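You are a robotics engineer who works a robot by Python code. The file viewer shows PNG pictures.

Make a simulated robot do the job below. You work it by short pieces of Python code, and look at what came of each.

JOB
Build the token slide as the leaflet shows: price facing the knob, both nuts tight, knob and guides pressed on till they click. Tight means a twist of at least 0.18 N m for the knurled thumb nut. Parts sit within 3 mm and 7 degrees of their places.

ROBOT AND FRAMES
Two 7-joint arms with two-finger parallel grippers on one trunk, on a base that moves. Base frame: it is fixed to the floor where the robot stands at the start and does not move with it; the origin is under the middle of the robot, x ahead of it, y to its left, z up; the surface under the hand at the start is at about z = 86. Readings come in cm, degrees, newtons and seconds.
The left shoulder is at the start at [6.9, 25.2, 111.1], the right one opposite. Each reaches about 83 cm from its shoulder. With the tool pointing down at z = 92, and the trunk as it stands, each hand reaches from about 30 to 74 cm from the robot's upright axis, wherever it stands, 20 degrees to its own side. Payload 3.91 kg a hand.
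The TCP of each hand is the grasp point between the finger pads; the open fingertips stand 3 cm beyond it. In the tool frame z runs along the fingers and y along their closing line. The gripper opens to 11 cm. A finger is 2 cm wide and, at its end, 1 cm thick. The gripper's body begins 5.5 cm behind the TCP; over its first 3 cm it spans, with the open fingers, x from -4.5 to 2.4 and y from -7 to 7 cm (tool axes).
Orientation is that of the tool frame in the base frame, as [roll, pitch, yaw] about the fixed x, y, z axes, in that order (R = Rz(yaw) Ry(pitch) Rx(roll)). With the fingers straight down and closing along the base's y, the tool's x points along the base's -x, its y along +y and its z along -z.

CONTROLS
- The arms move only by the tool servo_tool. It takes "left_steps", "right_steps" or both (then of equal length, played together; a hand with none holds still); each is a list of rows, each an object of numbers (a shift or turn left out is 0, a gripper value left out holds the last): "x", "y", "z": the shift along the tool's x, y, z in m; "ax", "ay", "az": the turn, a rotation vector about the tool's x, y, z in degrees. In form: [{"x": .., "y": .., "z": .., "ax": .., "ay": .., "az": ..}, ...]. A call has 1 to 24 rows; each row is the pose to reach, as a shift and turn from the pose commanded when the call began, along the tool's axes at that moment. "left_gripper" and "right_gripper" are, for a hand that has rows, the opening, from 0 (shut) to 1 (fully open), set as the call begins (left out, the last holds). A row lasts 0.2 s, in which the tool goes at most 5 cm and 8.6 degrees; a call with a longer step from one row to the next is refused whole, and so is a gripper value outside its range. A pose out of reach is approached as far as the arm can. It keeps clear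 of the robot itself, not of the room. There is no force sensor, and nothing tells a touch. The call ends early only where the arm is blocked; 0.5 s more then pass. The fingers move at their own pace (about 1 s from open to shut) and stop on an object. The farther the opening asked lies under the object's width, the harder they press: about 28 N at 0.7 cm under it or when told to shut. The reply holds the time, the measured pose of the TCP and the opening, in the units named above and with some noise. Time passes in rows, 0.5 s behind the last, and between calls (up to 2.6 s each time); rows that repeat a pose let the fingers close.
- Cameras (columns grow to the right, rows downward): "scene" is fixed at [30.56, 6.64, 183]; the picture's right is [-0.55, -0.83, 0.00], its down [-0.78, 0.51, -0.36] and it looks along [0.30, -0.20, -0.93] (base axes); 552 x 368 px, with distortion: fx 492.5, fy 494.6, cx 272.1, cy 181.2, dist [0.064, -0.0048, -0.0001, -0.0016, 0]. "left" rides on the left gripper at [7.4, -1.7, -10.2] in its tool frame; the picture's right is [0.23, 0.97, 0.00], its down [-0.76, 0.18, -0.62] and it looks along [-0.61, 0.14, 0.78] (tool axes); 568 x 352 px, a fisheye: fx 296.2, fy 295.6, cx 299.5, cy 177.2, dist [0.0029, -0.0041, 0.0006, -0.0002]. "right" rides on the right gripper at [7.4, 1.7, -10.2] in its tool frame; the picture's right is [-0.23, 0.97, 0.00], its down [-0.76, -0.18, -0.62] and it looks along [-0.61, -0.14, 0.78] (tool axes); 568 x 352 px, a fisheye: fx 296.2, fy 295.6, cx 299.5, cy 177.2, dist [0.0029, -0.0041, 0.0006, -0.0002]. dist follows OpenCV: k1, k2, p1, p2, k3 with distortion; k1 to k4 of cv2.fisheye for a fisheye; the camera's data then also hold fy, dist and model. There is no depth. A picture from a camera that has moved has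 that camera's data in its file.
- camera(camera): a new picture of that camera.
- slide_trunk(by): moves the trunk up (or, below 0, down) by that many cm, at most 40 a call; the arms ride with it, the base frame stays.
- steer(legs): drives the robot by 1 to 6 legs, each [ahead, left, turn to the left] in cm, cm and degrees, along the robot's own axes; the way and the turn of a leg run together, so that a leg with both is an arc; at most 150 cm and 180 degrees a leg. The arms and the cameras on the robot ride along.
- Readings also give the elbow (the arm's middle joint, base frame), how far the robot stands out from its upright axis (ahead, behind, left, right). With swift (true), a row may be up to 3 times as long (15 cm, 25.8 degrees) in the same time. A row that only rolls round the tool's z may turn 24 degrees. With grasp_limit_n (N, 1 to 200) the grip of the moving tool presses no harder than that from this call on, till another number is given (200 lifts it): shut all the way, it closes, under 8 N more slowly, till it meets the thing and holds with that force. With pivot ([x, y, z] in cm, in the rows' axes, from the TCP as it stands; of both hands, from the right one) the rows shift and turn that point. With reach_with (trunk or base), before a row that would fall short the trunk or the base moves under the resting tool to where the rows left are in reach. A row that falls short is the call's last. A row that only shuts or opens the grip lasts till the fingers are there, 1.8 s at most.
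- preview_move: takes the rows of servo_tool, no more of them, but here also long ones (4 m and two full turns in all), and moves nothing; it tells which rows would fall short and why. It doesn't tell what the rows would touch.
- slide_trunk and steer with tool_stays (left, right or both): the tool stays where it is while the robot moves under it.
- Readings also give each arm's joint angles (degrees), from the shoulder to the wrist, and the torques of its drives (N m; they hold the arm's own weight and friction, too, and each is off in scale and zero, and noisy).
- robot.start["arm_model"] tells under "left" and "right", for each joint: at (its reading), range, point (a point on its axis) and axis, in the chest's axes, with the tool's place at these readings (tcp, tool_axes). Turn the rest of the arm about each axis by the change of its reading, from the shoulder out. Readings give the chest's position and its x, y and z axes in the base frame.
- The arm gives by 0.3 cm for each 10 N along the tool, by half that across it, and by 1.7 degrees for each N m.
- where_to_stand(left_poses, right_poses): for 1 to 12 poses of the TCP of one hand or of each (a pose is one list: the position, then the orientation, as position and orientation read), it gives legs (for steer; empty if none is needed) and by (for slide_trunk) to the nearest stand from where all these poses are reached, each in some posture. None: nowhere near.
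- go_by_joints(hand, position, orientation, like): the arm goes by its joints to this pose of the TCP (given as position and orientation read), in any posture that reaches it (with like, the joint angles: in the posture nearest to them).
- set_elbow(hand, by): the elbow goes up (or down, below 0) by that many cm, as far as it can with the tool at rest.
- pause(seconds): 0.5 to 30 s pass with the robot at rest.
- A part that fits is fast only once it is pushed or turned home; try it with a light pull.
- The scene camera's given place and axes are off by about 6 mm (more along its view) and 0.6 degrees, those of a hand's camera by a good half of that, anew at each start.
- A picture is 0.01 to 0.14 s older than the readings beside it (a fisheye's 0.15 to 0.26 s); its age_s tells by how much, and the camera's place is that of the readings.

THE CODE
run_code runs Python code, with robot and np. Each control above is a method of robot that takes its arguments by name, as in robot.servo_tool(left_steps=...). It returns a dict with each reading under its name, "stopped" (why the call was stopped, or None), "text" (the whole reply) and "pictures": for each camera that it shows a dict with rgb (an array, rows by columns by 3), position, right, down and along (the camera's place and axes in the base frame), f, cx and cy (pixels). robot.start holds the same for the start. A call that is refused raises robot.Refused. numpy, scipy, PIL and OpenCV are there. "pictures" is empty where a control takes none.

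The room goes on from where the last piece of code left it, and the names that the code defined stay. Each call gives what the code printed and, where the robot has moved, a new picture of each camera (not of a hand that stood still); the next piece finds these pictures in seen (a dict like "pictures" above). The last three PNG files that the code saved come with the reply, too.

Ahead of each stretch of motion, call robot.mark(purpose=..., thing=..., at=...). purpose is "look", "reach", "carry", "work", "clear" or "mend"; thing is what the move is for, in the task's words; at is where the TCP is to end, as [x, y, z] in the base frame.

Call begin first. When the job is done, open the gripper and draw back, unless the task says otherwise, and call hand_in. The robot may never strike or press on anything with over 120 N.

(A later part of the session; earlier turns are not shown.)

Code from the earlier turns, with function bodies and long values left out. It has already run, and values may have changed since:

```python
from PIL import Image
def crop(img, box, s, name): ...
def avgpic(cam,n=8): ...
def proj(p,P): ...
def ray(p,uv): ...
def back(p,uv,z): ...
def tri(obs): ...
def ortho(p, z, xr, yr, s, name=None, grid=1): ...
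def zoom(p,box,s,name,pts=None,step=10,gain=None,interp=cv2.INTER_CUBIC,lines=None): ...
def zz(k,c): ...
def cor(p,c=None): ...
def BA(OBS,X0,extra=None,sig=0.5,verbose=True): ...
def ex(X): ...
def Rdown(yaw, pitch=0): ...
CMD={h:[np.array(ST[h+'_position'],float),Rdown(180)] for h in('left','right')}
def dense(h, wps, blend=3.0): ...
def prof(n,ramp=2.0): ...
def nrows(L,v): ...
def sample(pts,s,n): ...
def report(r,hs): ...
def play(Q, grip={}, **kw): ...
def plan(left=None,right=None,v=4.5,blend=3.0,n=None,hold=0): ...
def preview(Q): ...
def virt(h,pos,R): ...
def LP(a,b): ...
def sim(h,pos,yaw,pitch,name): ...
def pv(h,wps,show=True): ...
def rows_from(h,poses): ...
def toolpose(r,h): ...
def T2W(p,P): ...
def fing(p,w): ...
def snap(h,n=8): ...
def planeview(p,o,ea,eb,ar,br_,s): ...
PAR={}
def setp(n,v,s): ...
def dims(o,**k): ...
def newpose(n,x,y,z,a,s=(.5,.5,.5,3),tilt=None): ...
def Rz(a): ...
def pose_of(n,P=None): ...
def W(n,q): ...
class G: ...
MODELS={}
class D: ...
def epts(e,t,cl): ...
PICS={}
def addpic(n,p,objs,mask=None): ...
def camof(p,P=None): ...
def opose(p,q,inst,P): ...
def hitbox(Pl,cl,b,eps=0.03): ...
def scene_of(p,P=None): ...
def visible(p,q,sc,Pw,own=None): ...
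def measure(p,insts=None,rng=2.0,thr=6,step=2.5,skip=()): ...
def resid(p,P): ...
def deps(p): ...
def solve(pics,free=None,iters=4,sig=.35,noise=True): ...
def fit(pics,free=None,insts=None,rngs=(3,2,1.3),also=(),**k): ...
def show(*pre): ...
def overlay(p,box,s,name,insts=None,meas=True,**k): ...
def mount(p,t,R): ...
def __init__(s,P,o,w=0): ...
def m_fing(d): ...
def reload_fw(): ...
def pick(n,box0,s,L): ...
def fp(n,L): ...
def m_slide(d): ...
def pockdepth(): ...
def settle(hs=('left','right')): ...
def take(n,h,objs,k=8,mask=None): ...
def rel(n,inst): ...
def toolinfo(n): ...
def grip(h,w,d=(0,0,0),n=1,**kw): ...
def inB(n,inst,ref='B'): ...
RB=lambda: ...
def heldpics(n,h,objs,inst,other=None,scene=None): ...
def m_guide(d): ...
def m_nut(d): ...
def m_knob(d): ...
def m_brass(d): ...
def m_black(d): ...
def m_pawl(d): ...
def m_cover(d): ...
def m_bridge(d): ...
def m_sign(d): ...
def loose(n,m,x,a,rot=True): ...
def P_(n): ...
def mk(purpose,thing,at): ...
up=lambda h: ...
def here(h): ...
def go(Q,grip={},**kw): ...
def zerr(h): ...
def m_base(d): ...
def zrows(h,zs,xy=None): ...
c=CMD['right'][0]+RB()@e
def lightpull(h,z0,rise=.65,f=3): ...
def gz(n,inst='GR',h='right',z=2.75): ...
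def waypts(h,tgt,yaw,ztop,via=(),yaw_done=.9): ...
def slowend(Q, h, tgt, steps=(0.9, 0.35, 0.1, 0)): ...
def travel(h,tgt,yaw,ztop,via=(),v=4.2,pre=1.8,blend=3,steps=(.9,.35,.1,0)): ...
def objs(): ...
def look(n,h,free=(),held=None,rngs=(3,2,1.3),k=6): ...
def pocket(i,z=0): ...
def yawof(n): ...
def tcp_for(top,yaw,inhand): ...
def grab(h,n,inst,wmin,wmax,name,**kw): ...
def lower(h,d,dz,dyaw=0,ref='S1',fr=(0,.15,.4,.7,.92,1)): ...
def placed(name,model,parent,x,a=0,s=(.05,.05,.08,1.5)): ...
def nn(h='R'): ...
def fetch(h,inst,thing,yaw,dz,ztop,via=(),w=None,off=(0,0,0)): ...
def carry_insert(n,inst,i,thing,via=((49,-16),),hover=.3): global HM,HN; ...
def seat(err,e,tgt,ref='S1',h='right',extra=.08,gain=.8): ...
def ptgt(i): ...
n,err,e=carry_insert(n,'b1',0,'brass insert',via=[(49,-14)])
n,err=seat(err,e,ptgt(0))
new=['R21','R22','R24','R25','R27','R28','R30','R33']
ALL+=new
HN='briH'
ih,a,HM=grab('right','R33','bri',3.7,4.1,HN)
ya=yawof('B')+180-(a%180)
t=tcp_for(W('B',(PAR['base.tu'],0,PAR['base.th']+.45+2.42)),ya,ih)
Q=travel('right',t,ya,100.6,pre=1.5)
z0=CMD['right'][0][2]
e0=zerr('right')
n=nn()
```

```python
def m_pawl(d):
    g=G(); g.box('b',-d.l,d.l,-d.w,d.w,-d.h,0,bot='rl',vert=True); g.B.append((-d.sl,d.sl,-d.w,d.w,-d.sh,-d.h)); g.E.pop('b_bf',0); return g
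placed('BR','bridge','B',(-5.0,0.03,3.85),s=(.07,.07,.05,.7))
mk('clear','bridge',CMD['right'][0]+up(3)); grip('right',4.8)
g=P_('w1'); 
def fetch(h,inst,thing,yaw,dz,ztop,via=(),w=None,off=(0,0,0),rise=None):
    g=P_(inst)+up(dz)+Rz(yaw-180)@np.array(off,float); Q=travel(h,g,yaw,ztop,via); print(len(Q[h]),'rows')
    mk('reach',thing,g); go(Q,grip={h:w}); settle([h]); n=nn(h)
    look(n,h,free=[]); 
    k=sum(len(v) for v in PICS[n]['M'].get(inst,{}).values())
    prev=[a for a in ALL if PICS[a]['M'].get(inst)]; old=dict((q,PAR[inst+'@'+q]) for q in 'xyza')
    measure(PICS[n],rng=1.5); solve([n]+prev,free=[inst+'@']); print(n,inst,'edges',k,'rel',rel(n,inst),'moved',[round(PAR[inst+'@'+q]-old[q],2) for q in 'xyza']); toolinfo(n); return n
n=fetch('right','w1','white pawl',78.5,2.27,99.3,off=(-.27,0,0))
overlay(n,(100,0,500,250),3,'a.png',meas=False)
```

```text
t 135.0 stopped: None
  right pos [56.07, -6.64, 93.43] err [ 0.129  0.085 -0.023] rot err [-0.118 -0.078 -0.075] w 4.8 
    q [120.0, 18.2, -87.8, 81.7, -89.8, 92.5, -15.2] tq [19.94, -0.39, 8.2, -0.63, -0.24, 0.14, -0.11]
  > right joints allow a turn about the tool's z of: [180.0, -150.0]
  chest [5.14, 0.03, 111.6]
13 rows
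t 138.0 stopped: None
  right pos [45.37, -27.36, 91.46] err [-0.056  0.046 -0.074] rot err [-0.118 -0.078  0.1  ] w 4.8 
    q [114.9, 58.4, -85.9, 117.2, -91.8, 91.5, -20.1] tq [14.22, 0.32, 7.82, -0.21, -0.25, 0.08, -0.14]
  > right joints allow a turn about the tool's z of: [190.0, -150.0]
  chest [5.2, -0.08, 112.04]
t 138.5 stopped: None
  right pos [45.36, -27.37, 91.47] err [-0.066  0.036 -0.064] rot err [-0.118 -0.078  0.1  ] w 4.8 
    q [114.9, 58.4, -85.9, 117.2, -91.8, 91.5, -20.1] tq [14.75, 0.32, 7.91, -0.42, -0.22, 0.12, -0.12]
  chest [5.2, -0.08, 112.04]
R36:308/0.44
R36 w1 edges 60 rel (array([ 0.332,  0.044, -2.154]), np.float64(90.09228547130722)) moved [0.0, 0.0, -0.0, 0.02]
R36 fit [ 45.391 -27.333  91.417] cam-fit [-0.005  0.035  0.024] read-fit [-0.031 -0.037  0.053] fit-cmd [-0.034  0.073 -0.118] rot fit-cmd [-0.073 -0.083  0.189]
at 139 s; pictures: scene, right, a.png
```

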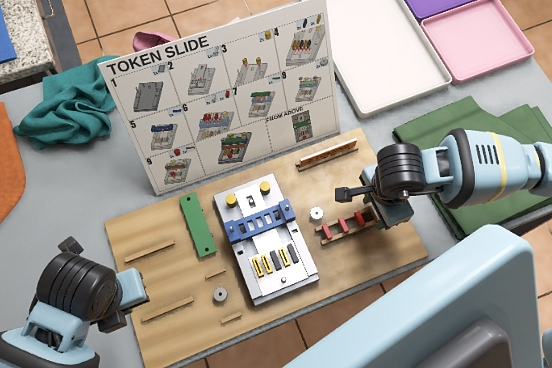

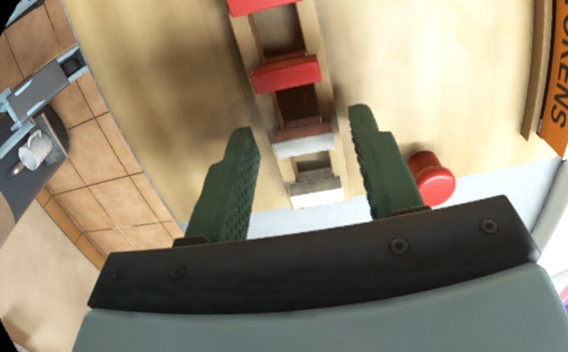

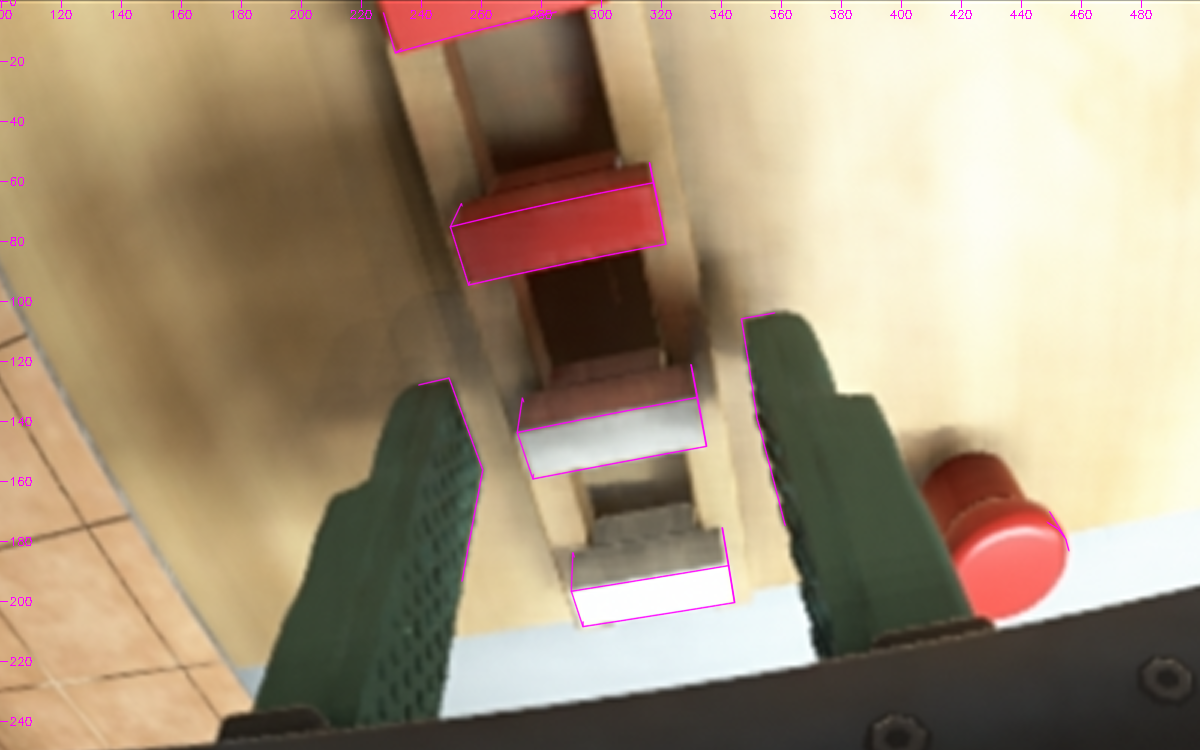

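```python
def m_pawl(d):
    g=G(); g.box('b',-d.l,d.l,-d.w,d.w,-d.h,0,vert=True); g.B.append((-d.sl,d.sl,-d.w,d.w,-d.sh,-d.h))
    for s in(-1,1):
        g.line('sb%d'%s,(-d.sl,s*d.w,-d.sh),(d.sl,s*d.w,-d.sh))
        for k in(-1,1): g.line('sv%d%d'%(s,k),(k*d.sl,s*d.w,-d.sh),(k*d.sl,s*d.w,-d.h))
    return g
MODELS['pawl']=m_pawl; setp('pawl.sl',.95,.1); setp('pawl.sh',2.15,.3)
fit([n,'R13','R33'],free=['pawl.'],insts=['r1','r2','r3','w1','w2'],rngs=(2.5,1.5)); show('pawl.')
a=overlay(n,(230,30,370,215),5,None)
def wtgt(i): return np.array([0,(2-i)*PAR['bridge.pp'],-PAR['bridge.dz']+PAR['pawl.h']])
def carry_pawl(n,inst,i,thing,hover=.3):
    global HN,HM
    HN=inst+'H'; ih,a,HM=grab('right',n,inst,2.7,3.1,HN)
    ya=yawof('BR')+180-(a%180); t=tcp_for(W('BR',wtgt(i)+up(1.3+hover)),ya,ih)
    Q=travel('right',t,ya,100.0,pre=1.6); print(len(Q['right']),'rows')
    mk('carry',thing,t-up(1.6)); go(Q); settle(['right']); n=nn()
    look(n,'right',free=[HN,'BR'],held=(HN,HM)); show(HN+'@','BR@'); x,e=inB(n,HN,'BR'); err=x-wtgt(i); e[2]=(e[2]+90)%180-90; print('err',err,e); toolinfo(n)
    return n,err,e
n,err,e=carry_pawl(n,'w1',4,'white pawl')
Image.fromarray(np.hstack([a,overlay(n,(200,15,400,200),5,None)])).save('a.png')
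```

```text
R36:343/0.47 R13:935/0.28 R33:665/0.34
pawl. l=1.47(0) w=0.47(0) h=1.00(30) sl=0.99(1) sh=2.11(2)
t 139.3 stopped: None
  right pos [45.36, -27.38, 91.48] err [-0.066  0.026 -0.054] rot err [-0.118 -0.078  0.1  ] w 2.91 
    q [114.9, 58.5, -85.9, 117.2, -91.8, 91.5, -20.1] tq [14.28, -0.06, 7.97, -0.44, -0.22, 0.12, -0.11]
  > right joints allow a turn about the tool's z of: [190.0, -150.0]
  chest [5.2, -0.08, 112.04]
13 rows
t 142.1 stopped: None
  right pos [55.25, -9.95, 96.05] err [-0.032  0.009  0.023] rot err [-0.118 -0.078  0.215] w 2.91 
    q [121.3, 23.6, -86.1, 86.3, -88.4, 94.9, -15.8] tq [19.05, -1.3, 8.08, -1.15, -0.31, 0.02, -0.1]
  > right joints allow a turn about the tool's z of: [190.0, -150.0]
  chest [5.15, -0.07, 111.86]
t 142.6 stopped: None
  right pos [55.24, -9.93, 96.03] err [-0.042  0.029  0.003] rot err [-0.118 -0.078  0.215] w 2.91 
    q [121.3, 23.5, -86.2, 86.3, -88.4, 94.9, -15.8] tq [19.64, -0.98, 8.3, -0.79, -0.22, 0.15, -0.14]
  chest [5.15, -0.07, 111.86]
R37:1116/0.36
w1H@ x=0.35(2) y=-0.02(1) z=-2.20(4) a=89.48(59) p=-0.65(41) q=-0.09(51)
BR@ x=-5.01(1) y=0.01(1) z=3.87(2) a=0.06(10)
err [-0.062  0.024  1.531] [-0.698 -0.248 -0.348]
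R37 fit [55.228 -9.916 96.032] cam-fit [ 0.078 -0.083 -0.046] read-fit [ 0.012 -0.014 -0.002] fit-cmd [-0.054  0.043  0.004] rot fit-cmd [-0.08  -0.144  0.315]
at 143 s; pictures: scene, right, a.png
```

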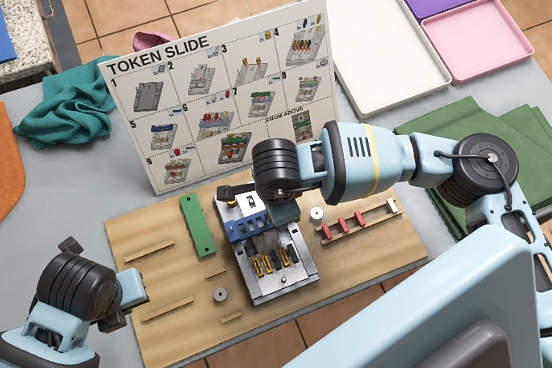

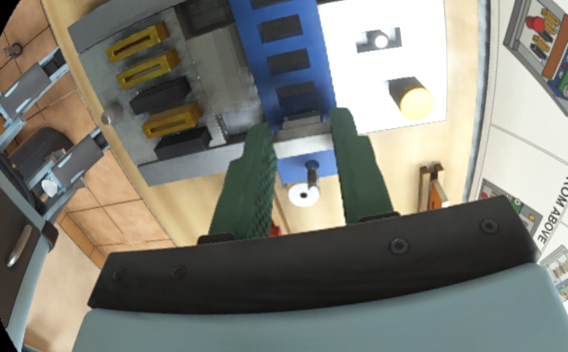

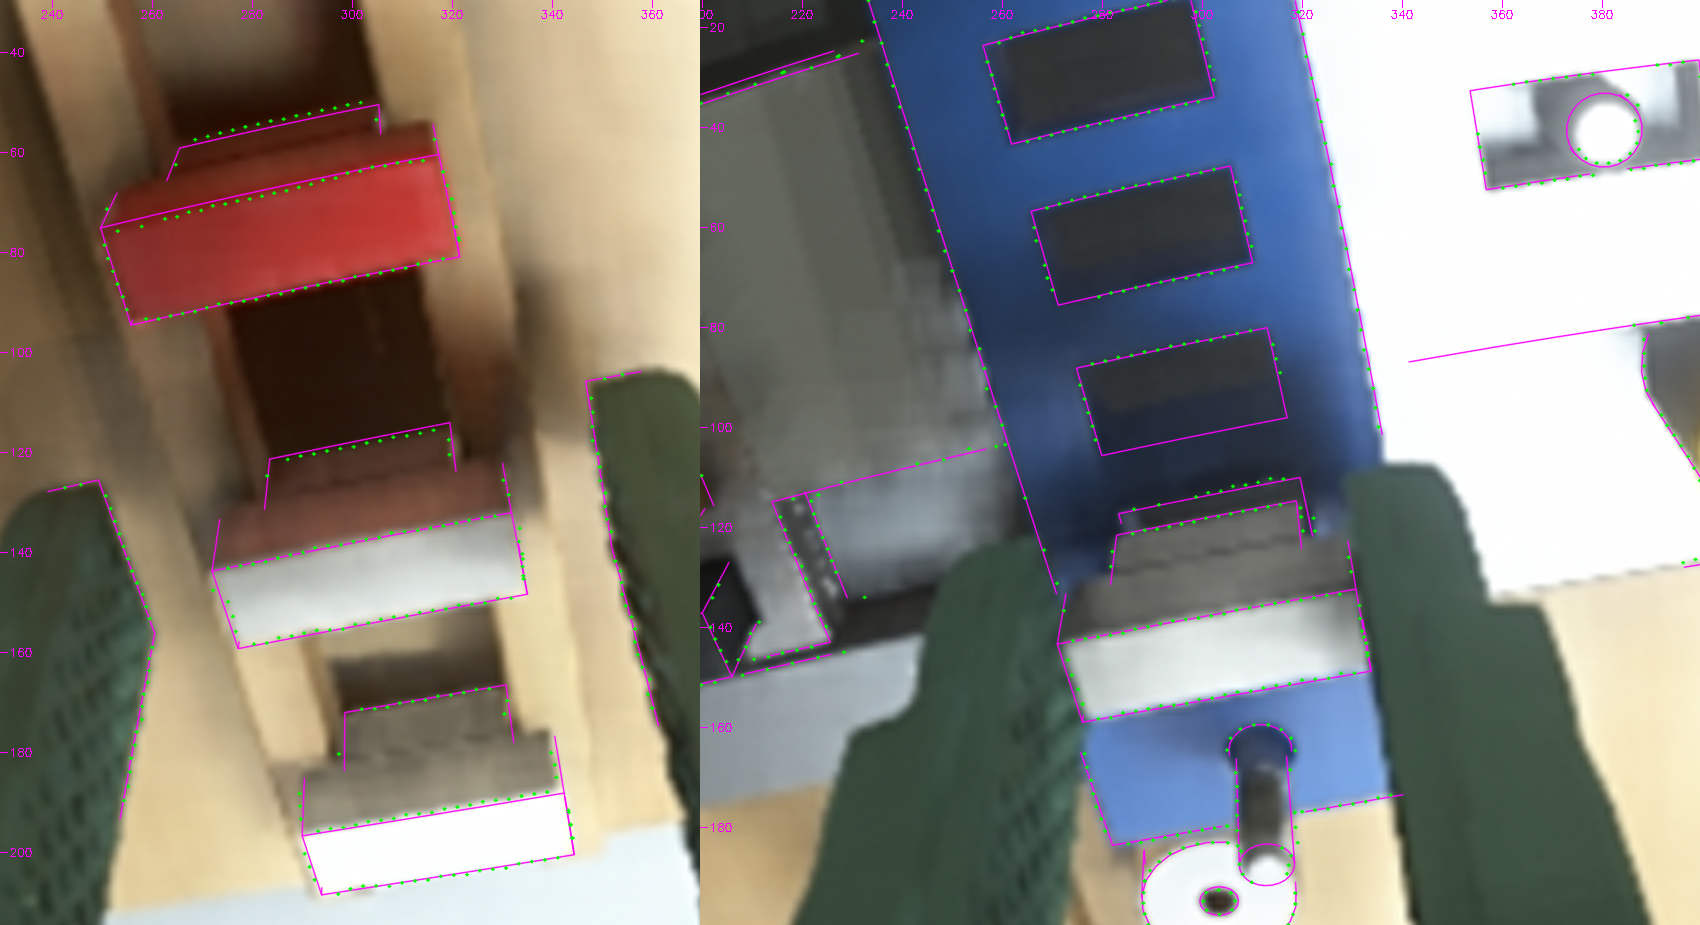

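```python
setp('pawl.h',1.1,.03); err=inB(n,HN,'BR')[0]-wtgt(4)
n,err=seat(err,e,wtgt(4),ref='BR',extra=.05)
a=overlay(n,(200,15,400,200),4,'a.png',meas=False)
if abs(err[2])<.18:
    placed('p4','pawl','BR',wtgt(4)); mk('clear','white pawl',CMD['right'][0]+up(3)); grip('right',3.8)
    n=fetch('right','r1','red pawl',78.5,2.27,99.3,off=(.07,0,0))
    overlay(n,(100,0,500,250),2,'b.png',meas=False)
```

```text
t 144.0 stopped: None
  right pos [55.29, -9.95, 94.84] err [-0.037  0.038  0.294] rot err [-0.02  -0.098 -0.063] w 2.91 
    q [120.1, 23.6, -86.7, 86.4, -89.4, 93.8, -15.9] tq [17.01, -0.64, 6.76, -0.65, -0.32, -0.06, -0.12]
  > right joints allow a turn about the tool's z of: [190.0, -150.0]
  chest [5.12, -0.07, 111.87]
t 144.5 stopped: None
  right pos [55.29, -9.95, 94.84] err [-0.037  0.038  0.294] rot err [-0.02  -0.098 -0.063] w 2.91 
    q [120.1, 23.6, -86.7, 86.4, -89.4, 93.8, -15.9] tq [17.63, -0.9, 6.74, -0.66, -0.24, 0.06, -0.12]
  chest [5.12, -0.07, 111.86]
R38:1124/0.36
seated err [-0.013  0.033  0.129] [-0.027 -0.139 -0.399] in hand (array([ 0.341, -0.012, -2.191]), np.float64(89.43853404191087))
t 145.1 stopped: None
  right pos [55.28, -9.95, 94.51] err [-0.047  0.038 -0.036] rot err [-0.02  -0.098 -0.063] w 3.78 
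    q [120.0, 23.7, -86.8, 86.5, -89.5, 93.6, -15.8] tq [19.55, -0.1, 8.33, -0.5, -0.21, 0.11, -0.11]
  > right joints allow a turn about the tool's z of: [190.0, -150.0]
  chest [5.14, -0.07, 111.86]
10 rows
t 147.4 stopped: None
  right pos [47.45, -17.01, 91.58] err [-0.068  0.151  0.042] rot err [-0.02  -0.098  0.1  ] w 3.78 
    q [116.7, 41.1, -87.5, 110.9, -91.5, 91.5, -9.0] tq [16.19, -0.3, 8.12, -0.18, -0.33, 0.04, -0.14]
  > right joints allow a turn about the tool's z of: [180.0, -160.0]
  chest [5.18, 0.06, 111.83]
t 147.9 stopped: None
  right pos [47.43, -17.01, 91.57] err [-0.088  0.151  0.032] rot err [-0.02  -0.098  0.1  ] w 3.78 
    q [116.7, 41.1, -87.5, 110.9, -91.5, 91.5, -9.0] tq [16.79, -0.08, 8.2, -0.45, -0.22, 0.13, -0.14]
  chest [5.18, 0.06, 111.83]
R39:545/0.53
R39 r1 edges 59 rel (array([ 0.015,  0.091, -2.239]), np.float64(89.75415637669627)) moved [0.0, 0.0, 0.0, -0.24]
R39 fit [ 47.443 -17.052  91.509] cam-fit [0.051 0.008 0.053] read-fit [-0.013  0.042  0.061] fit-cmd [-0.075  0.109 -0.029] rot fit-cmd [-0.155 -0.097  0.18 ]
at 148 s; pictures: scene, right, a.png, b.png
```

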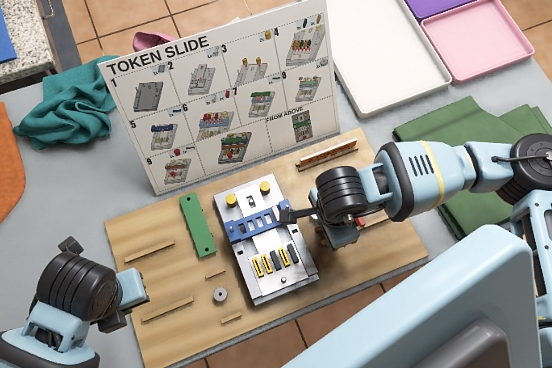

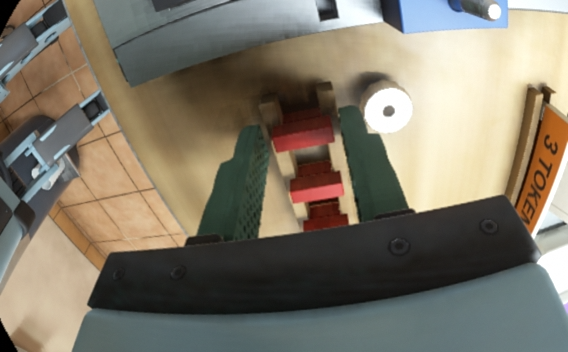

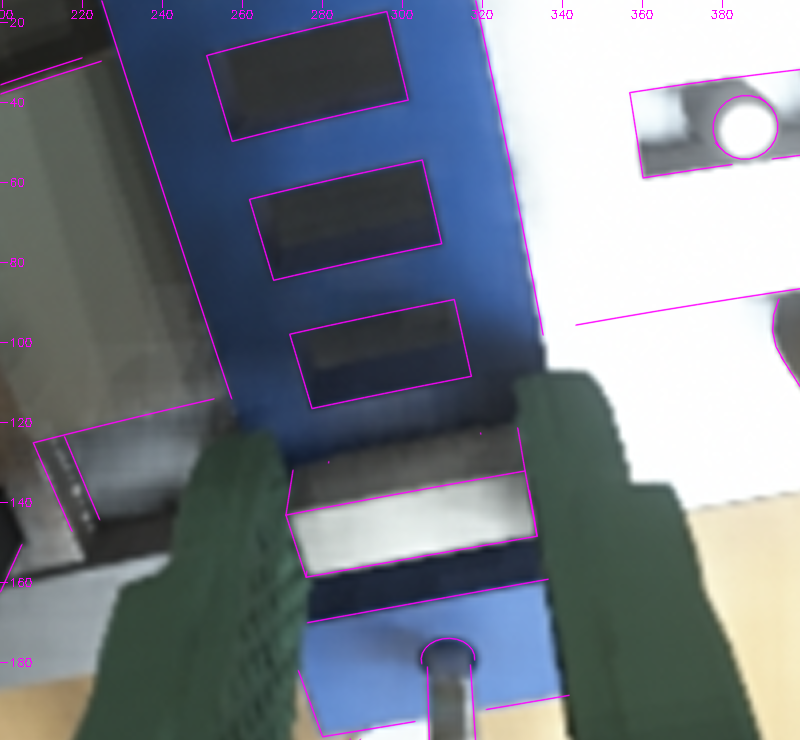

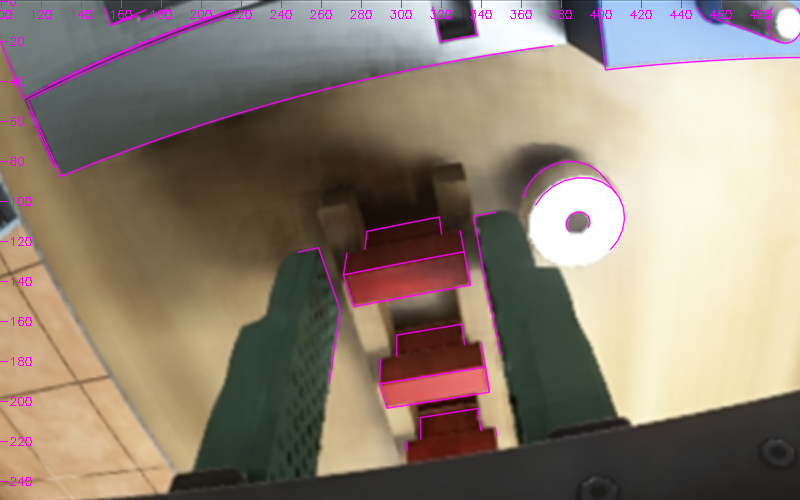

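```python
setp('pawl.h',1.2,.03); setp('p4@z',-.06,.08)
def pawl_cycle(n,inst,i,thing):
    n,err,e=carry_pawl(n,inst,i,thing,hover=.15)
    a=overlay(n,(220,15,380,220),4,None)
    assert np.abs(err[:2]).max()<.25 and abs(e[2])<2.5
    n,err=seat(err,e,wtgt(i),ref='BR',extra=.02)
    Image.fromarray(np.hstack([a,overlay(n,(220,15,380,220),4,None,meas=False)])).save('a.png')
    assert abs(err[2])<.15
    placed('p%d'%i,'pawl','BR',wtgt(i)); mk('clear',thing,CMD['right'][0]+up(3)); grip('right',3.8); return n
pawl_cycle(n,'r1',3,'red pawl')
n=fetch('right','w2','white pawl',78.5,2.27,99.3,off=(.07,0,0))
overlay(n,(100,0,500,250),2,'b.png',meas=False)
```

```text
t 148.5 stopped: None
  right pos [47.43, -17.02, 91.57] err [-0.088  0.141  0.032] rot err [-0.02  -0.098  0.1  ] w 2.88 
    q [116.7, 41.1, -87.5, 110.9, -91.5, 91.5, -9.0] tq [16.72, -0.44, 8.12, -0.46, -0.24, 0.12, -0.14]
  > right joints allow a turn about the tool's z of: [180.0, -160.0]
  chest [5.18, 0.06, 111.83]
11 rows
t 151.0 stopped: None
  right pos [55.74, -8.56, 96.11] err [ 0.174 -0.042 -0.084] rot err [-0.02  -0.098 -0.176] w 2.88 
    q [121.0, 21.3, -85.8, 84.2, -88.8, 95.0, -15.7] tq [19.48, -0.63, 8.13, -0.95, -0.25, 0.07, -0.17]
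  > right joints allow a turn about the tool's z of: [190.0, -150.0]
  chest [5.21, -0.02, 111.88]
t 151.5 stopped: None
  right pos [55.74, -8.57, 96.1] err [ 0.174 -0.052 -0.094] rot err [-0.02  -0.098 -0.176] w 2.88 
    q [121.0, 21.3, -85.8, 84.2, -88.8, 95.1, -15.7] tq [19.87, -0.93, 8.18, -0.78, -0.23, 0.13, -0.13]
  chest [5.21, -0.02, 111.88]
R40:1154/0.37
r1H@ x=0.03(2) y=0.04(1) z=-2.26(4) a=90.93(64) p=1.59(46) q=0.09(53)
BR@ x=-5.01(1) y=0.02(1) z=3.88(2) a=-0.13(7)
err [ 0.053 -0.104  1.329] [ 1.514 -0.038  1.263]
R40 fit [55.554 -8.595 96.099] cam-fit [-0.03  -0.016 -0.005] read-fit [0.186 0.025 0.001] fit-cmd [-0.012 -0.077 -0.095] rot fit-cmd [-0.094 -0.109 -0.098]
t 153.0 stopped: None
  right pos [55.66, -8.47, 94.87] err [ 0.119 -0.042  0.025] rot err [-0.217 -0.056  0.134] w 2.88 
    q [119.9, 21.0, -86.4, 84.2, -89.7, 94.1, -14.7] tq [19.64, -1.74, 8.26, -0.51, -0.05, -0.22, -0.14]
  > right joints allow a turn about the tool's z of: [180.0, -150.0]
  chest [5.2, -0.04, 111.88]
t 153.5 stopped: None
  right pos [55.66, -8.47, 94.86] err [ 0.119 -0.042  0.015] rot err [-0.217 -0.056  0.134] w 2.88 
    q [119.9, 21.0, -86.4, 84.2, -89.7, 94.2, -14.7] tq [20.16, -1.93, 8.65, -0.51, -0.14, -0.41, -0.1]
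  chest [5.2, -0.04, 111.88]
R41:1138/0.45
seated err [-0.015  0.017  0.052] [ 0.209 -0.166 -0.12 ] in hand (array([ 0.072,  0.025, -2.28 ]), np.float64(90.37599529017912))
t 154.0 stopped: None
  right pos [55.62, -8.36, 94.81] err [ 0.079  0.068 -0.035] rot err [-0.217 -0.056  0.234] w 3.78 
    q [119.9, 21.0, -86.4, 84.2, -89.7, 94.2, -14.7] tq [19.44, -0.18, 8.3, -0.41, -0.23, 0.05, -0.1]
  > right joints allow a turn about the tool's z of: [180.0, -150.0]
  chest [5.21, -0.01, 111.88]
14 rows
t 157.2 stopped: None
  right pos [44.53, -31.39, 91.54] err [-0.121 -0.126  0.023] rot err [ 0.138  0.176 -0.1  ] w 3.78 
    q [118.0, 65.1, -87.6, 118.1, -89.9, 91.2, -25.4] tq [13.71, -0.65, 8.12, -0.9, -0.16, 0.19, -0.17]
  > right joints allow a turn about the tool's z of: [190.0, -140.0]
  chest [5.28, -0.02, 111.19]
t 157.7 stopped: None
  right pos [44.53, -31.39, 91.57] err [-0.121 -0.126  0.053] rot err [ 0.138  0.176 -0.1  ] w 3.78 
    q [118.1, 65.1, -87.6, 118.1, -89.8, 91.2, -25.4] tq [13.83, -0.36, 7.84, -0.61, -0.21, 0.14, -0.12]
  chest [5.28, -0.03, 111.19]
R42:212/0.59
R42 w2 edges 73 rel (array([-0.108,  0.083, -2.284]), np.float64(89.95484593124256)) moved [0.0, 0.0, 0.01, 0.18]
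R42 fit [ 44.574 -31.284  91.537] cam-fit [-0.042  0.013 -0.122] read-fit [-0.044 -0.106  0.033] fit-cmd [-0.078 -0.021  0.02 ] rot fit-cmd [ 0.091  0.235 -0.133]
at 158 s; pictures: scene, right, a.png, b.png
```

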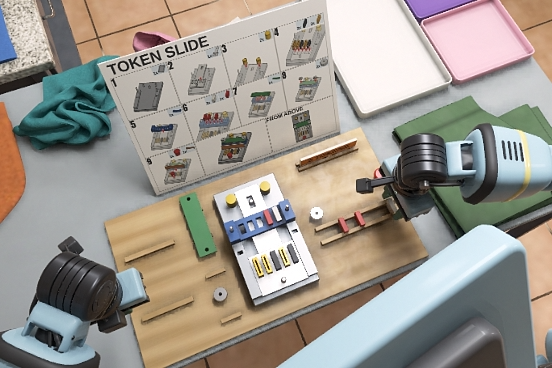

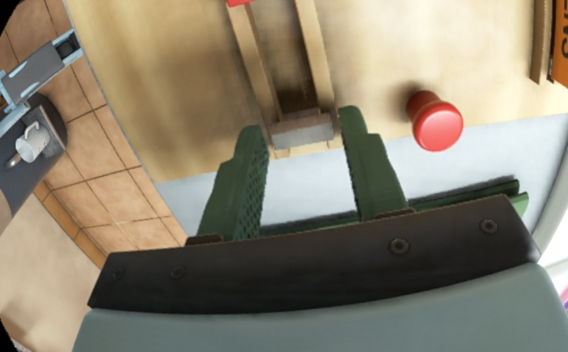

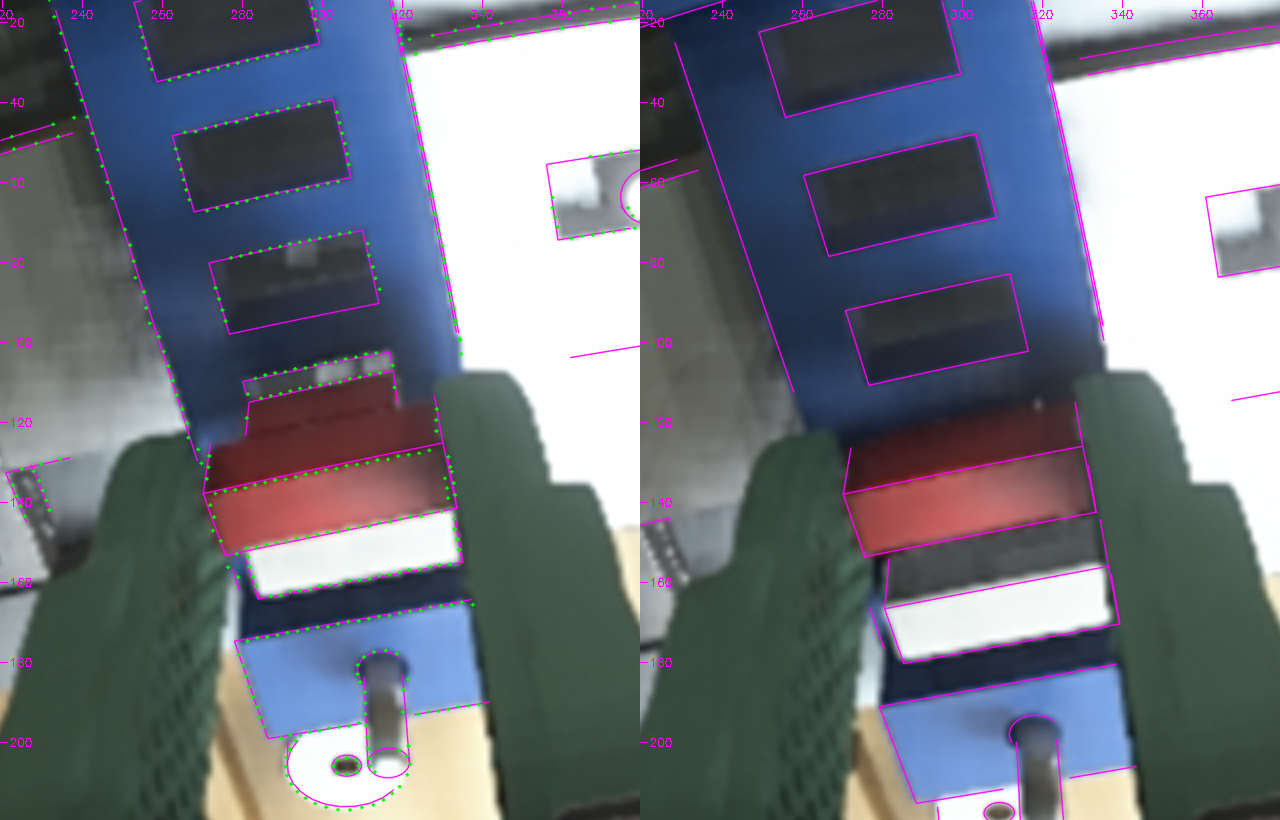

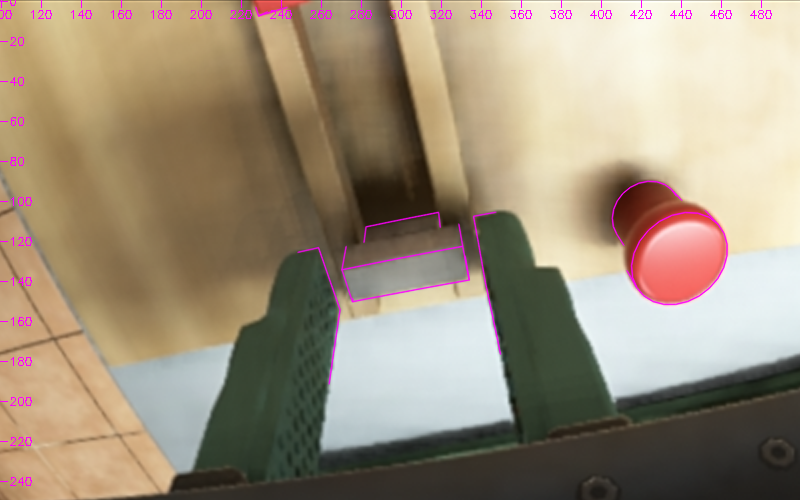

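```python
pawl_cycle(n,'w2',2,'white pawl')
n=fetch('right','r2','red pawl',78.5,2.27,99.3,off=(.07,0,0))
overlay(n,(100,0,500,250),2,'b.png',meas=False)
```

```text
t 158.2 stopped: None
  right pos [44.53, -31.39, 91.58] err [-0.121 -0.126  0.063] rot err [ 0.138  0.176 -0.1  ] w 2.93 
    q [118.1, 65.1, -87.6, 118.1, -89.8, 91.2, -25.4] tq [13.38, -0.25, 7.86, -0.6, -0.22, 0.13, -0.13]
  > right joints allow a turn about the tool's z of: [190.0, -140.0]
  chest [5.27, -0.03, 111.19]
14 rows
t 161.3 stopped: None
  right pos [55.83, -6.79, 96.2] err [-0.072  0.078 -0.044] rot err [0.138 0.176 0.009] w 2.93 
    q [121.3, 18.3, -86.1, 81.3, -88.3, 94.9, -15.3] tq [19.7, -0.11, 8.12, -0.47, -0.25, 0.06, -0.11]
  > right joints allow a turn about the tool's z of: [190.0, -150.0]
  chest [5.14, 0.05, 111.95]
t 161.8 stopped: None
  right pos [55.82, -6.8, 96.2] err [-0.082  0.068 -0.044] rot err [0.138 0.176 0.009] w 2.93 
    q [121.3, 18.3, -86.1, 81.3, -88.3, 94.9, -15.3] tq [20.13, -0.08, 8.16, -0.72, -0.22, 0.12, -0.13]
  chest [5.14, 0.05, 111.95]
R43:1154/0.39
w2H@ x=-0.06(2) y=-0.00(1) z=-2.33(4) a=89.07(60) p=-0.45(41) q=-0.11(52)
BR@ x=-5.06(1) y=0.06(1) z=3.86(2) a=-0.15(7)
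err [-0.038 -0.051  1.364] [-0.421  0.039 -0.797]
R43 fit [55.826 -6.826 96.195] cam-fit [0.015 0.069 0.005] read-fit [-0.006  0.026  0.005] fit-cmd [-0.076  0.042 -0.049] rot fit-cmd [0.063 0.135 0.063]
t 163.3 stopped: None
  right pos [55.88, -6.68, 94.8] err [-0.06   0.154 -0.059] rot err [ 0.137  0.177 -0.229] w 2.93 
    q [120.1, 18.4, -86.7, 81.4, -89.3, 93.7, -15.9] tq [20.2, -0.44, 7.93, -0.48, -0.32, 0.06, -0.08]
  > right joints allow a turn about the tool's z of: [190.0, -150.0]
  chest [5.13, 0.05, 111.95]
t 163.8 stopped: None
  right pos [55.88, -6.68, 94.8] err [-0.06   0.154 -0.059] rot err [ 0.137  0.177 -0.229] w 2.93 
    q [120.1, 18.4, -86.7, 81.4, -89.3, 93.8, -15.9] tq [19.99, -0.35, 8.06, -0.87, -0.32, 0.1, -0.15]
  chest [5.14, 0.05, 111.95]
R44:1138/0.37
seated err [ 0.024 -0.048 -0.027] [ 0.129  0.27  -0.048] in hand (array([-0.082, -0.005, -2.324]), np.float64(89.33268494314305))
t 164.4 stopped: None
  right pos [55.88, -6.68, 94.8] err [-0.06   0.154 -0.059] rot err [ 0.     0.    -0.129] w 3.77 
    q [120.2, 18.4, -86.8, 81.6, -89.5, 93.7, -15.7] tq [19.48, -0.49, 8.31, -0.81, -0.14, 0.17, -0.16]
  > right joints allow a turn about the tool's z of: [190.0, -150.0]
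  chest [5.14, 0.05, 111.95]
12 rows
t 167.0 stopped: None
  right pos [46.86, -20.62, 91.48] err [ 0.06   0.068 -0.064] rot err [ 0.078 -0.118 -0.1  ] w 3.77 
    q [118.2, 47.4, -88.1, 113.9, -90.6, 91.1, -11.8] tq [15.6, -0.94, 8.17, -0.8, -0.25, 0.09, -0.14]
  > right joints allow a turn about the tool's z of: [180.0, -160.0]
  chest [5.33, 0.03, 111.23]
t 167.5 stopped: None
  right pos [46.86, -20.61, 91.49] err [ 0.06   0.078 -0.054] rot err [ 0.078 -0.118 -0.1  ] w 3.77 
    q [118.2, 47.4, -88.0, 114.0, -90.6, 91.1, -11.8] tq [16.04, -0.84, 8.03, -0.57, -0.24, 0.12, -0.13]
  chest [5.33, 0.03, 111.23]
R45:298/0.52
R45 r2 edges 59 rel (array([-0.02 ,  0.017, -2.189]), np.float64(89.46728578053691)) moved [0.01, 0.0, 0.0, -0.06]
R45 fit [ 46.795 -20.634  91.465] cam-fit [-0.02  -0.115  0.011] read-fit [0.065 0.024 0.025] fit-cmd [-0.005  0.055 -0.078] rot fit-cmd [ 0.046 -0.111 -0.245]
at 168 s; pictures: scene, right, a.png, b.png
```

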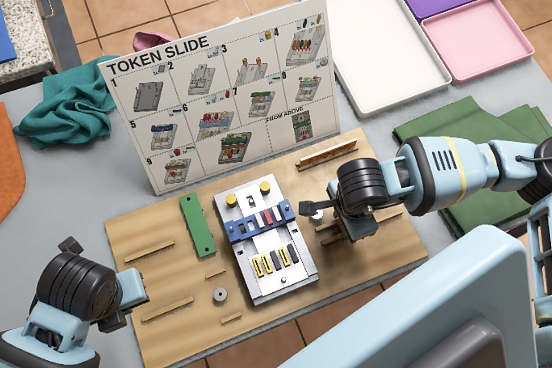

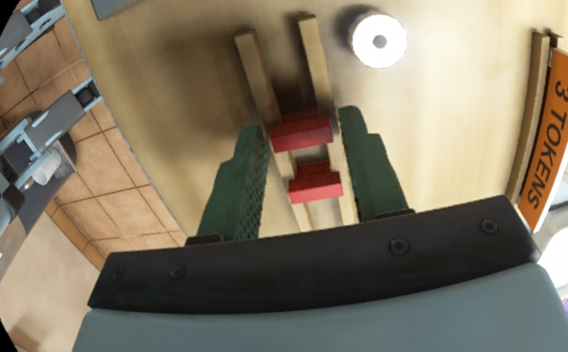

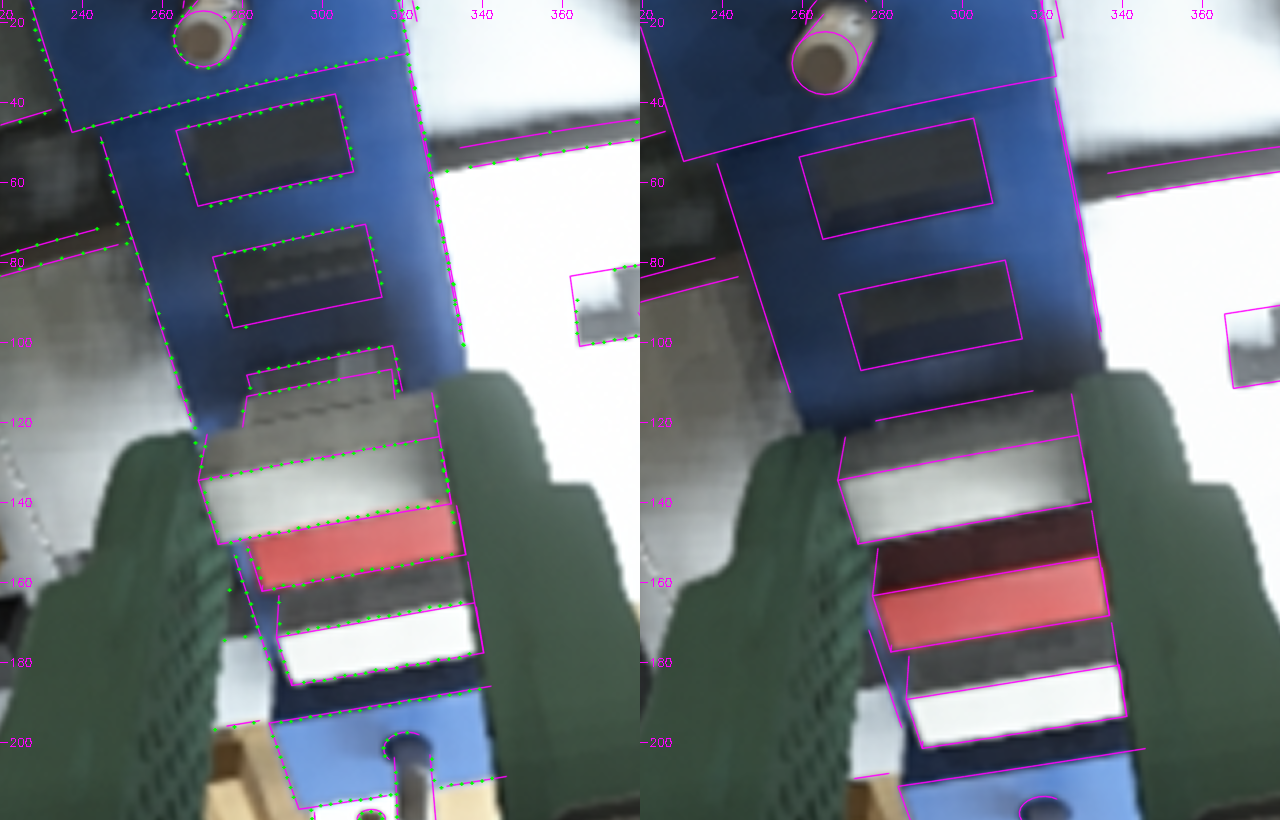

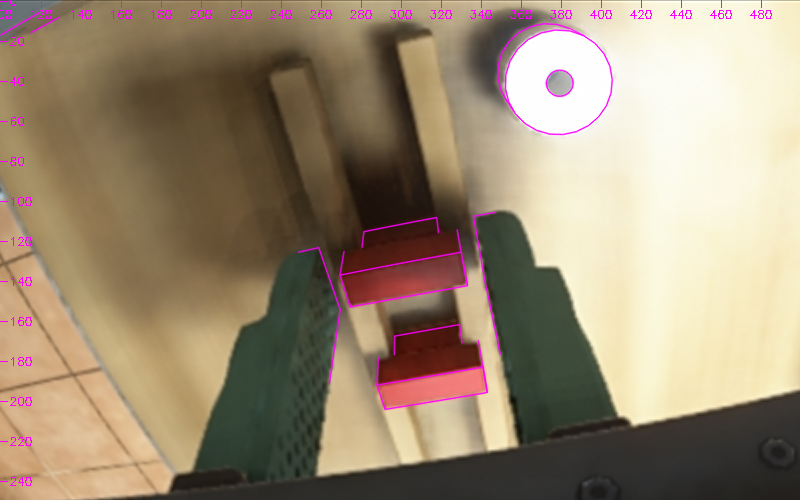

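```python
pawl_cycle(n,'r2',1,'red pawl')
n=fetch('right','r3','red pawl',78.5,2.27,99.3,off=(.37,0,0))
overlay(n,(100,0,500,250),2,'b.png',meas=False)
```

```text
t 168.1 stopped: None
  right pos [46.86, -20.6, 91.49] err [ 0.06   0.088 -0.054] rot err [ 0.078 -0.118 -0.1  ] w 2.88 
    q [118.2, 47.4, -88.0, 114.0, -90.6, 91.1, -11.8] tq [15.92, -0.51, 8.14, -0.62, -0.23, 0.11, -0.13]
  > right joints allow a turn about the tool's z of: [180.0, -160.0]
  chest [5.33, 0.03, 111.23]
12 rows
t 170.9 stopped: None
  right pos [56.17, -4.98, 95.98] err [-0.066 -0.002 -0.156] rot err [-0.158  0.235  0.042] w 2.88 
    q [121.1, 14.9, -86.2, 77.9, -88.8, 94.8, -15.8] tq [19.95, -0.46, 7.84, -0.75, -0.27, 0.06, -0.13]
  > right joints allow a turn about the tool's z of: [190.0, -150.0]
  chest [5.06, -0.06, 111.89]
t 171.4 stopped: None
  right pos [56.17, -4.98, 95.97] err [-0.066 -0.002 -0.166] rot err [-0.158  0.235  0.042] w 2.88 
    q [121.1, 14.9, -86.2, 77.9, -88.8, 94.8, -15.8] tq [20.18, -0.52, 7.98, -0.83, -0.22, 0.12, -0.12]
  chest [5.06, -0.06, 111.89]
R46:1050/0.40
r2H@ x=0.03(2) y=0.00(1) z=-2.20(4) a=89.97(63) p=1.31(51) q=-0.10(53)
BR@ x=-5.06(1) y=0.08(1) z=3.88(2) a=-0.33(7)
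err [ 0.012 -0.032  1.298] [1.116 0.009 0.693]
R46 fit [56.266 -4.938 96.013] cam-fit [ 0.082 -0.064 -0.024] read-fit [-0.096 -0.042 -0.043] fit-cmd [ 0.03   0.04  -0.123] rot fit-cmd [-0.166  0.146  0.006]
t 172.8 stopped: None
  right pos [56.19, -4.86, 94.76] err [-0.042  0.091 -0.058] rot err [-0.233  0.354  0.095] w 2.88 
    q [120.0, 14.8, -86.8, 77.9, -89.6, 93.8, -15.2] tq [20.06, -1.85, 8.07, -0.24, -0.2, -0.28, -0.08]
  > right joints allow a turn about the tool's z of: [180.0, -150.0]
  chest [5.05, -0.09, 111.89]
t 173.3 stopped: None
  right pos [56.19, -4.86, 94.76] err [-0.042  0.091 -0.058] rot err [-0.233  0.354  0.095] w 2.88 
    q [120.0, 14.8, -86.8, 78.0, -89.6, 93.9, -15.2] tq [20.63, -2.42, 8.52, -0.36, -0.06, -0.39, -0.13]
  chest [5.06, -0.09, 111.89]
R47:1073/0.45
seated err [ 0.001 -0.009 -0.021] [ 0.116  0.043 -0.004] in hand (array([ 0.032, -0.006, -2.238]), np.float64(89.83202609148861))
t 174.1 stopped: None
  right pos [56.17, -4.81, 94.76] err [-0.062  0.141 -0.058] rot err [0.    0.    0.096] w 3.77 
    q [120.0, 15.0, -86.8, 78.3, -89.7, 93.6, -15.1] tq [20.36, -1.2, 7.96, -0.93, -0.23, 0.12, -0.08]
  > right joints allow a turn about the tool's z of: [180.0, -150.0]
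  chest [5.06, -0.06, 111.89]
13 rows
t 177.0 stopped: None
  right pos [45.97, -24.56, 91.5] err [-0.042 -0.053 -0.039] rot err [ 0.   0.  -0.1] w 3.77 
    q [113.7, 53.6, -85.1, 115.8, -92.3, 92.0, -16.4] tq [14.81, 0.12, 7.84, 0.04, -0.27, 0.07, -0.1]
  > right joints allow a turn about the tool's z of: [180.0, -150.0]
  chest [5.09, 0.02, 112.28]
t 177.5 stopped: None
  right pos [45.96, -24.56, 91.5] err [-0.052 -0.053 -0.039] rot err [ 0.   0.  -0.1] w 3.77 
    q [113.7, 53.6, -85.1, 115.9, -92.3, 92.0, -16.4] tq [15.31, 0.02, 7.98, -0.4, -0.22, 0.13, -0.12]
  chest [5.09, 0.02, 112.28]
R48:166/0.58
R48 r3 edges 64 rel (array([-0.352,  0.078, -2.254]), np.float64(89.81628998453034)) moved [-0.0, -0.0, -0.0, 0.12]
R48 fit [ 45.936 -24.477  91.518] cam-fit [-0.067  0.035  0.095] read-fit [ 0.024 -0.083 -0.018] fit-cmd [-0.076  0.03  -0.02 ] rot fit-cmd [ 0.002  0.002 -0.121]
at 178 s; pictures: scene, right, a.png, b.png
```

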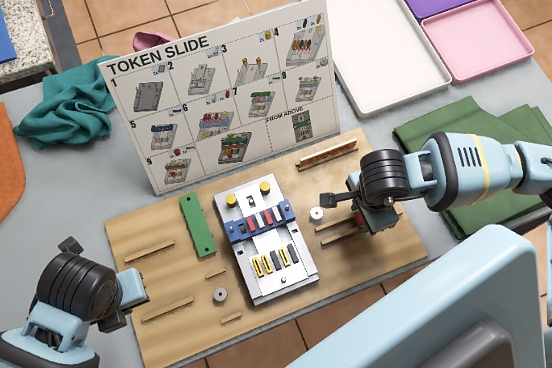

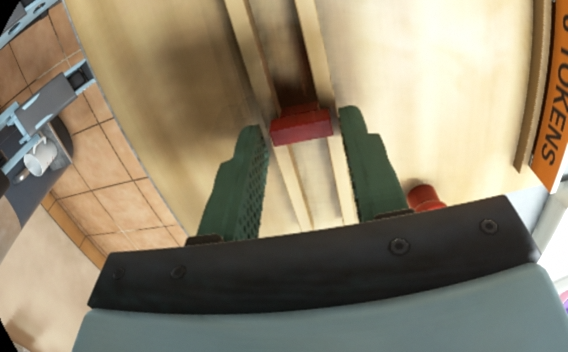

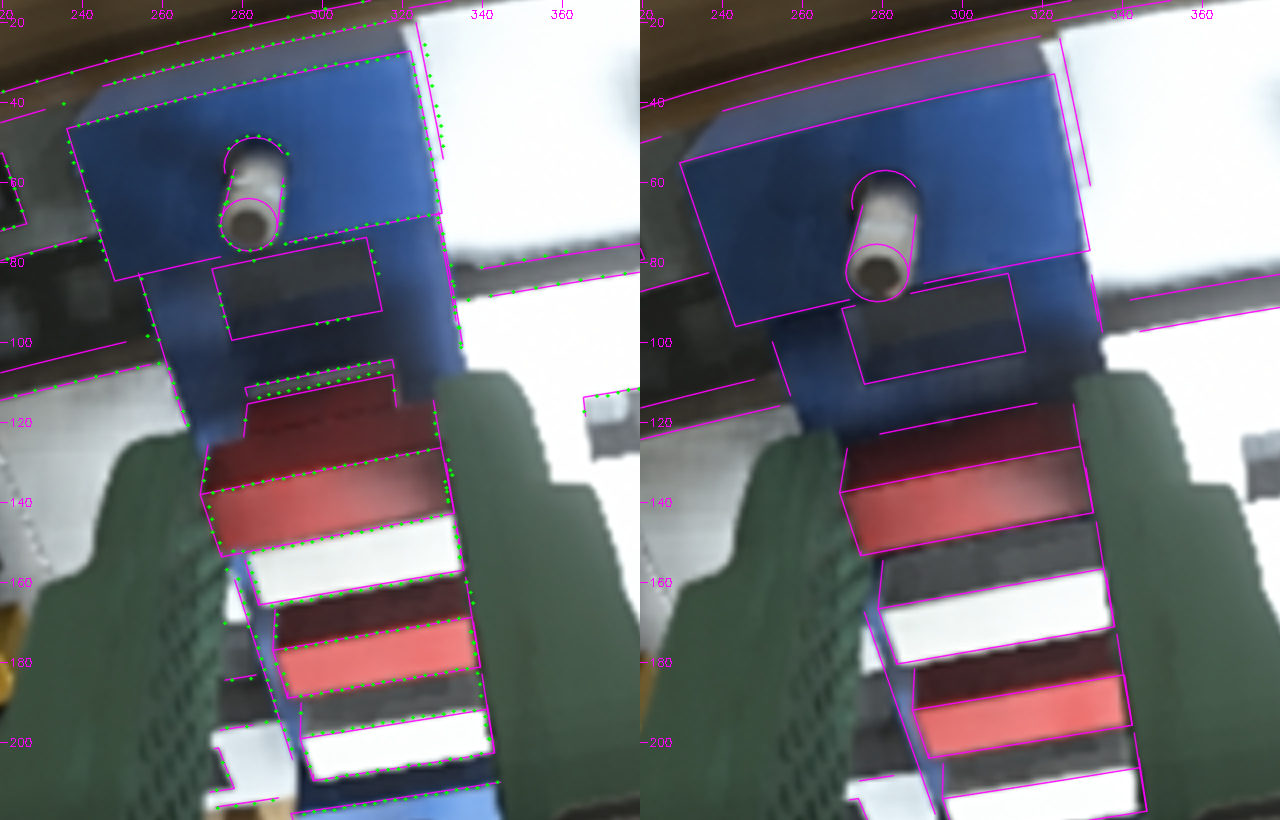

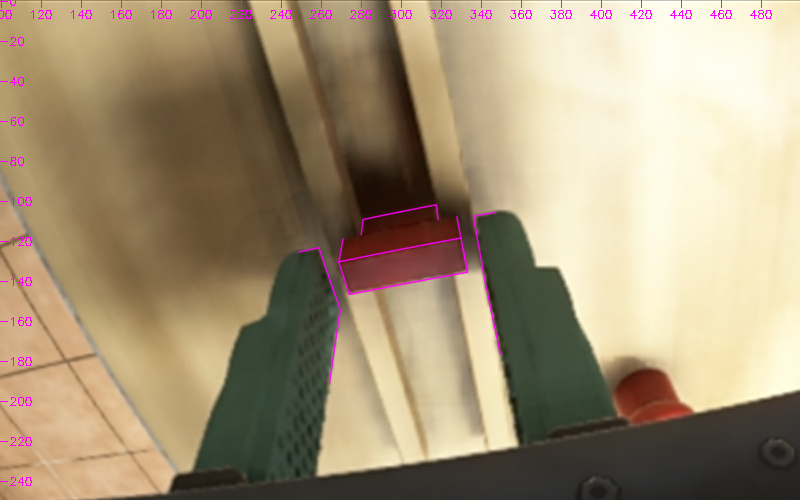

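```python
nlast=pawl_cycle(n,'r3',0,'red pawl')
c=CMD['right'][0].copy(); t=np.array([50.5,-27,99.5])
mk('clear','red pawl',t)
go(plan(right=[(np.r_[c[:2],99.5],78.5),(t,120)],v=4,blend=3))
```

```text
t 178.1 stopped: None
  right pos [45.96, -24.56, 91.5] err [-0.052 -0.053 -0.039] rot err [ 0.   0.  -0.1] w 2.92 
    q [113.7, 53.6, -85.1, 115.9, -92.3, 92.0, -16.4] tq [15.07, -0.01, 8.04, -0.32, -0.24, 0.12, -0.12]
  > right joints allow a turn about the tool's z of: [180.0, -150.0]
  chest [5.09, 0.02, 112.28]
13 rows
t 180.8 stopped: None
  right pos [56.49, -3.38, 96.1] err [-0.062  0.148 -0.116] rot err [0.    0.    0.074] w 2.92 
    q [119.7, 12.3, -85.3, 75.3, -90.1, 95.0, -15.4] tq [20.32, -0.43, 7.87, -0.43, -0.27, 0.07, -0.14]
  > right joints allow a turn about the tool's z of: [190.0, -150.0]
  chest [5.03, 0.01, 112.53]
t 181.3 stopped: None
  right pos [56.49, -3.38, 96.12] err [-0.062  0.148 -0.096] rot err [0.    0.    0.074] w 2.92 
    q [119.7, 12.3, -85.3, 75.3, -90.1, 95.0, -15.4] tq [20.56, -0.51, 7.94, -0.53, -0.22, 0.14, -0.13]
  chest [5.03, 0.01, 112.53]
R49:934/0.41
r3H@ x=-0.36(2) y=0.07(1) z=-2.25(3) a=89.78(65) p=1.21(49) q=-0.29(50)
BR@ x=-5.08(1) y=0.06(1) z=3.86(2) a=-0.03(8)
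err [0.02  0.078 1.387] [ 1.198 -0.359 -0.271]
R49 fit [56.481 -3.452 96.128] cam-fit [-0.088  0.015 -0.022] read-fit [ 0.009  0.072 -0.008] fit-cmd [-0.071  0.076 -0.088] rot fit-cmd [-0.027 -0.063  0.067]
t 182.8 stopped: None
  right pos [56.59, -3.68, 95.57] err [ 0.066 -0.095  0.761] rot err [-0.003 -0.51  -0.026] w 2.92 
    q [119.2, 12.4, -85.7, 75.6, -91.0, 94.3, -15.2] tq [14.01, -1.32, 3.35, -0.88, -0.11, -0.07, -0.14]
  > right joints allow a turn about the tool's z of: [190.0, -150.0]
  chest [5.02, -0.1, 112.54]
t 183.4 stopped: None
  right pos [56.61, -3.67, 95.57] err [ 0.086 -0.085  0.761] rot err [-0.003 -0.51  -0.026] w 2.92 
    q [119.2, 12.4, -85.8, 75.6, -91.0, 94.3, -15.2] tq [13.98, -0.89, 3.64, -0.64, -0.01, -0.03, -0.12]
  chest [5.02, -0.1, 112.53]
R50:945/0.42
seated err [ 0.058 -0.01   0.735] [ 0.472 -0.861 -0.003] in hand (array([-0.328,  0.068, -2.26 ]), np.float64(90.0731936565009))
Traceback (most recent call last):
  File "code69", line 2, in <module>
    nlast=pawl_cycle(n,'r3',0,'red pawl')
  File "code66", line 9, in pawl_cycle
    assert abs(err[2])<.15
           ^^^^^^^^^^^^^^^
AssertionError
at 183 s; pictures: scene, right, a.png
```

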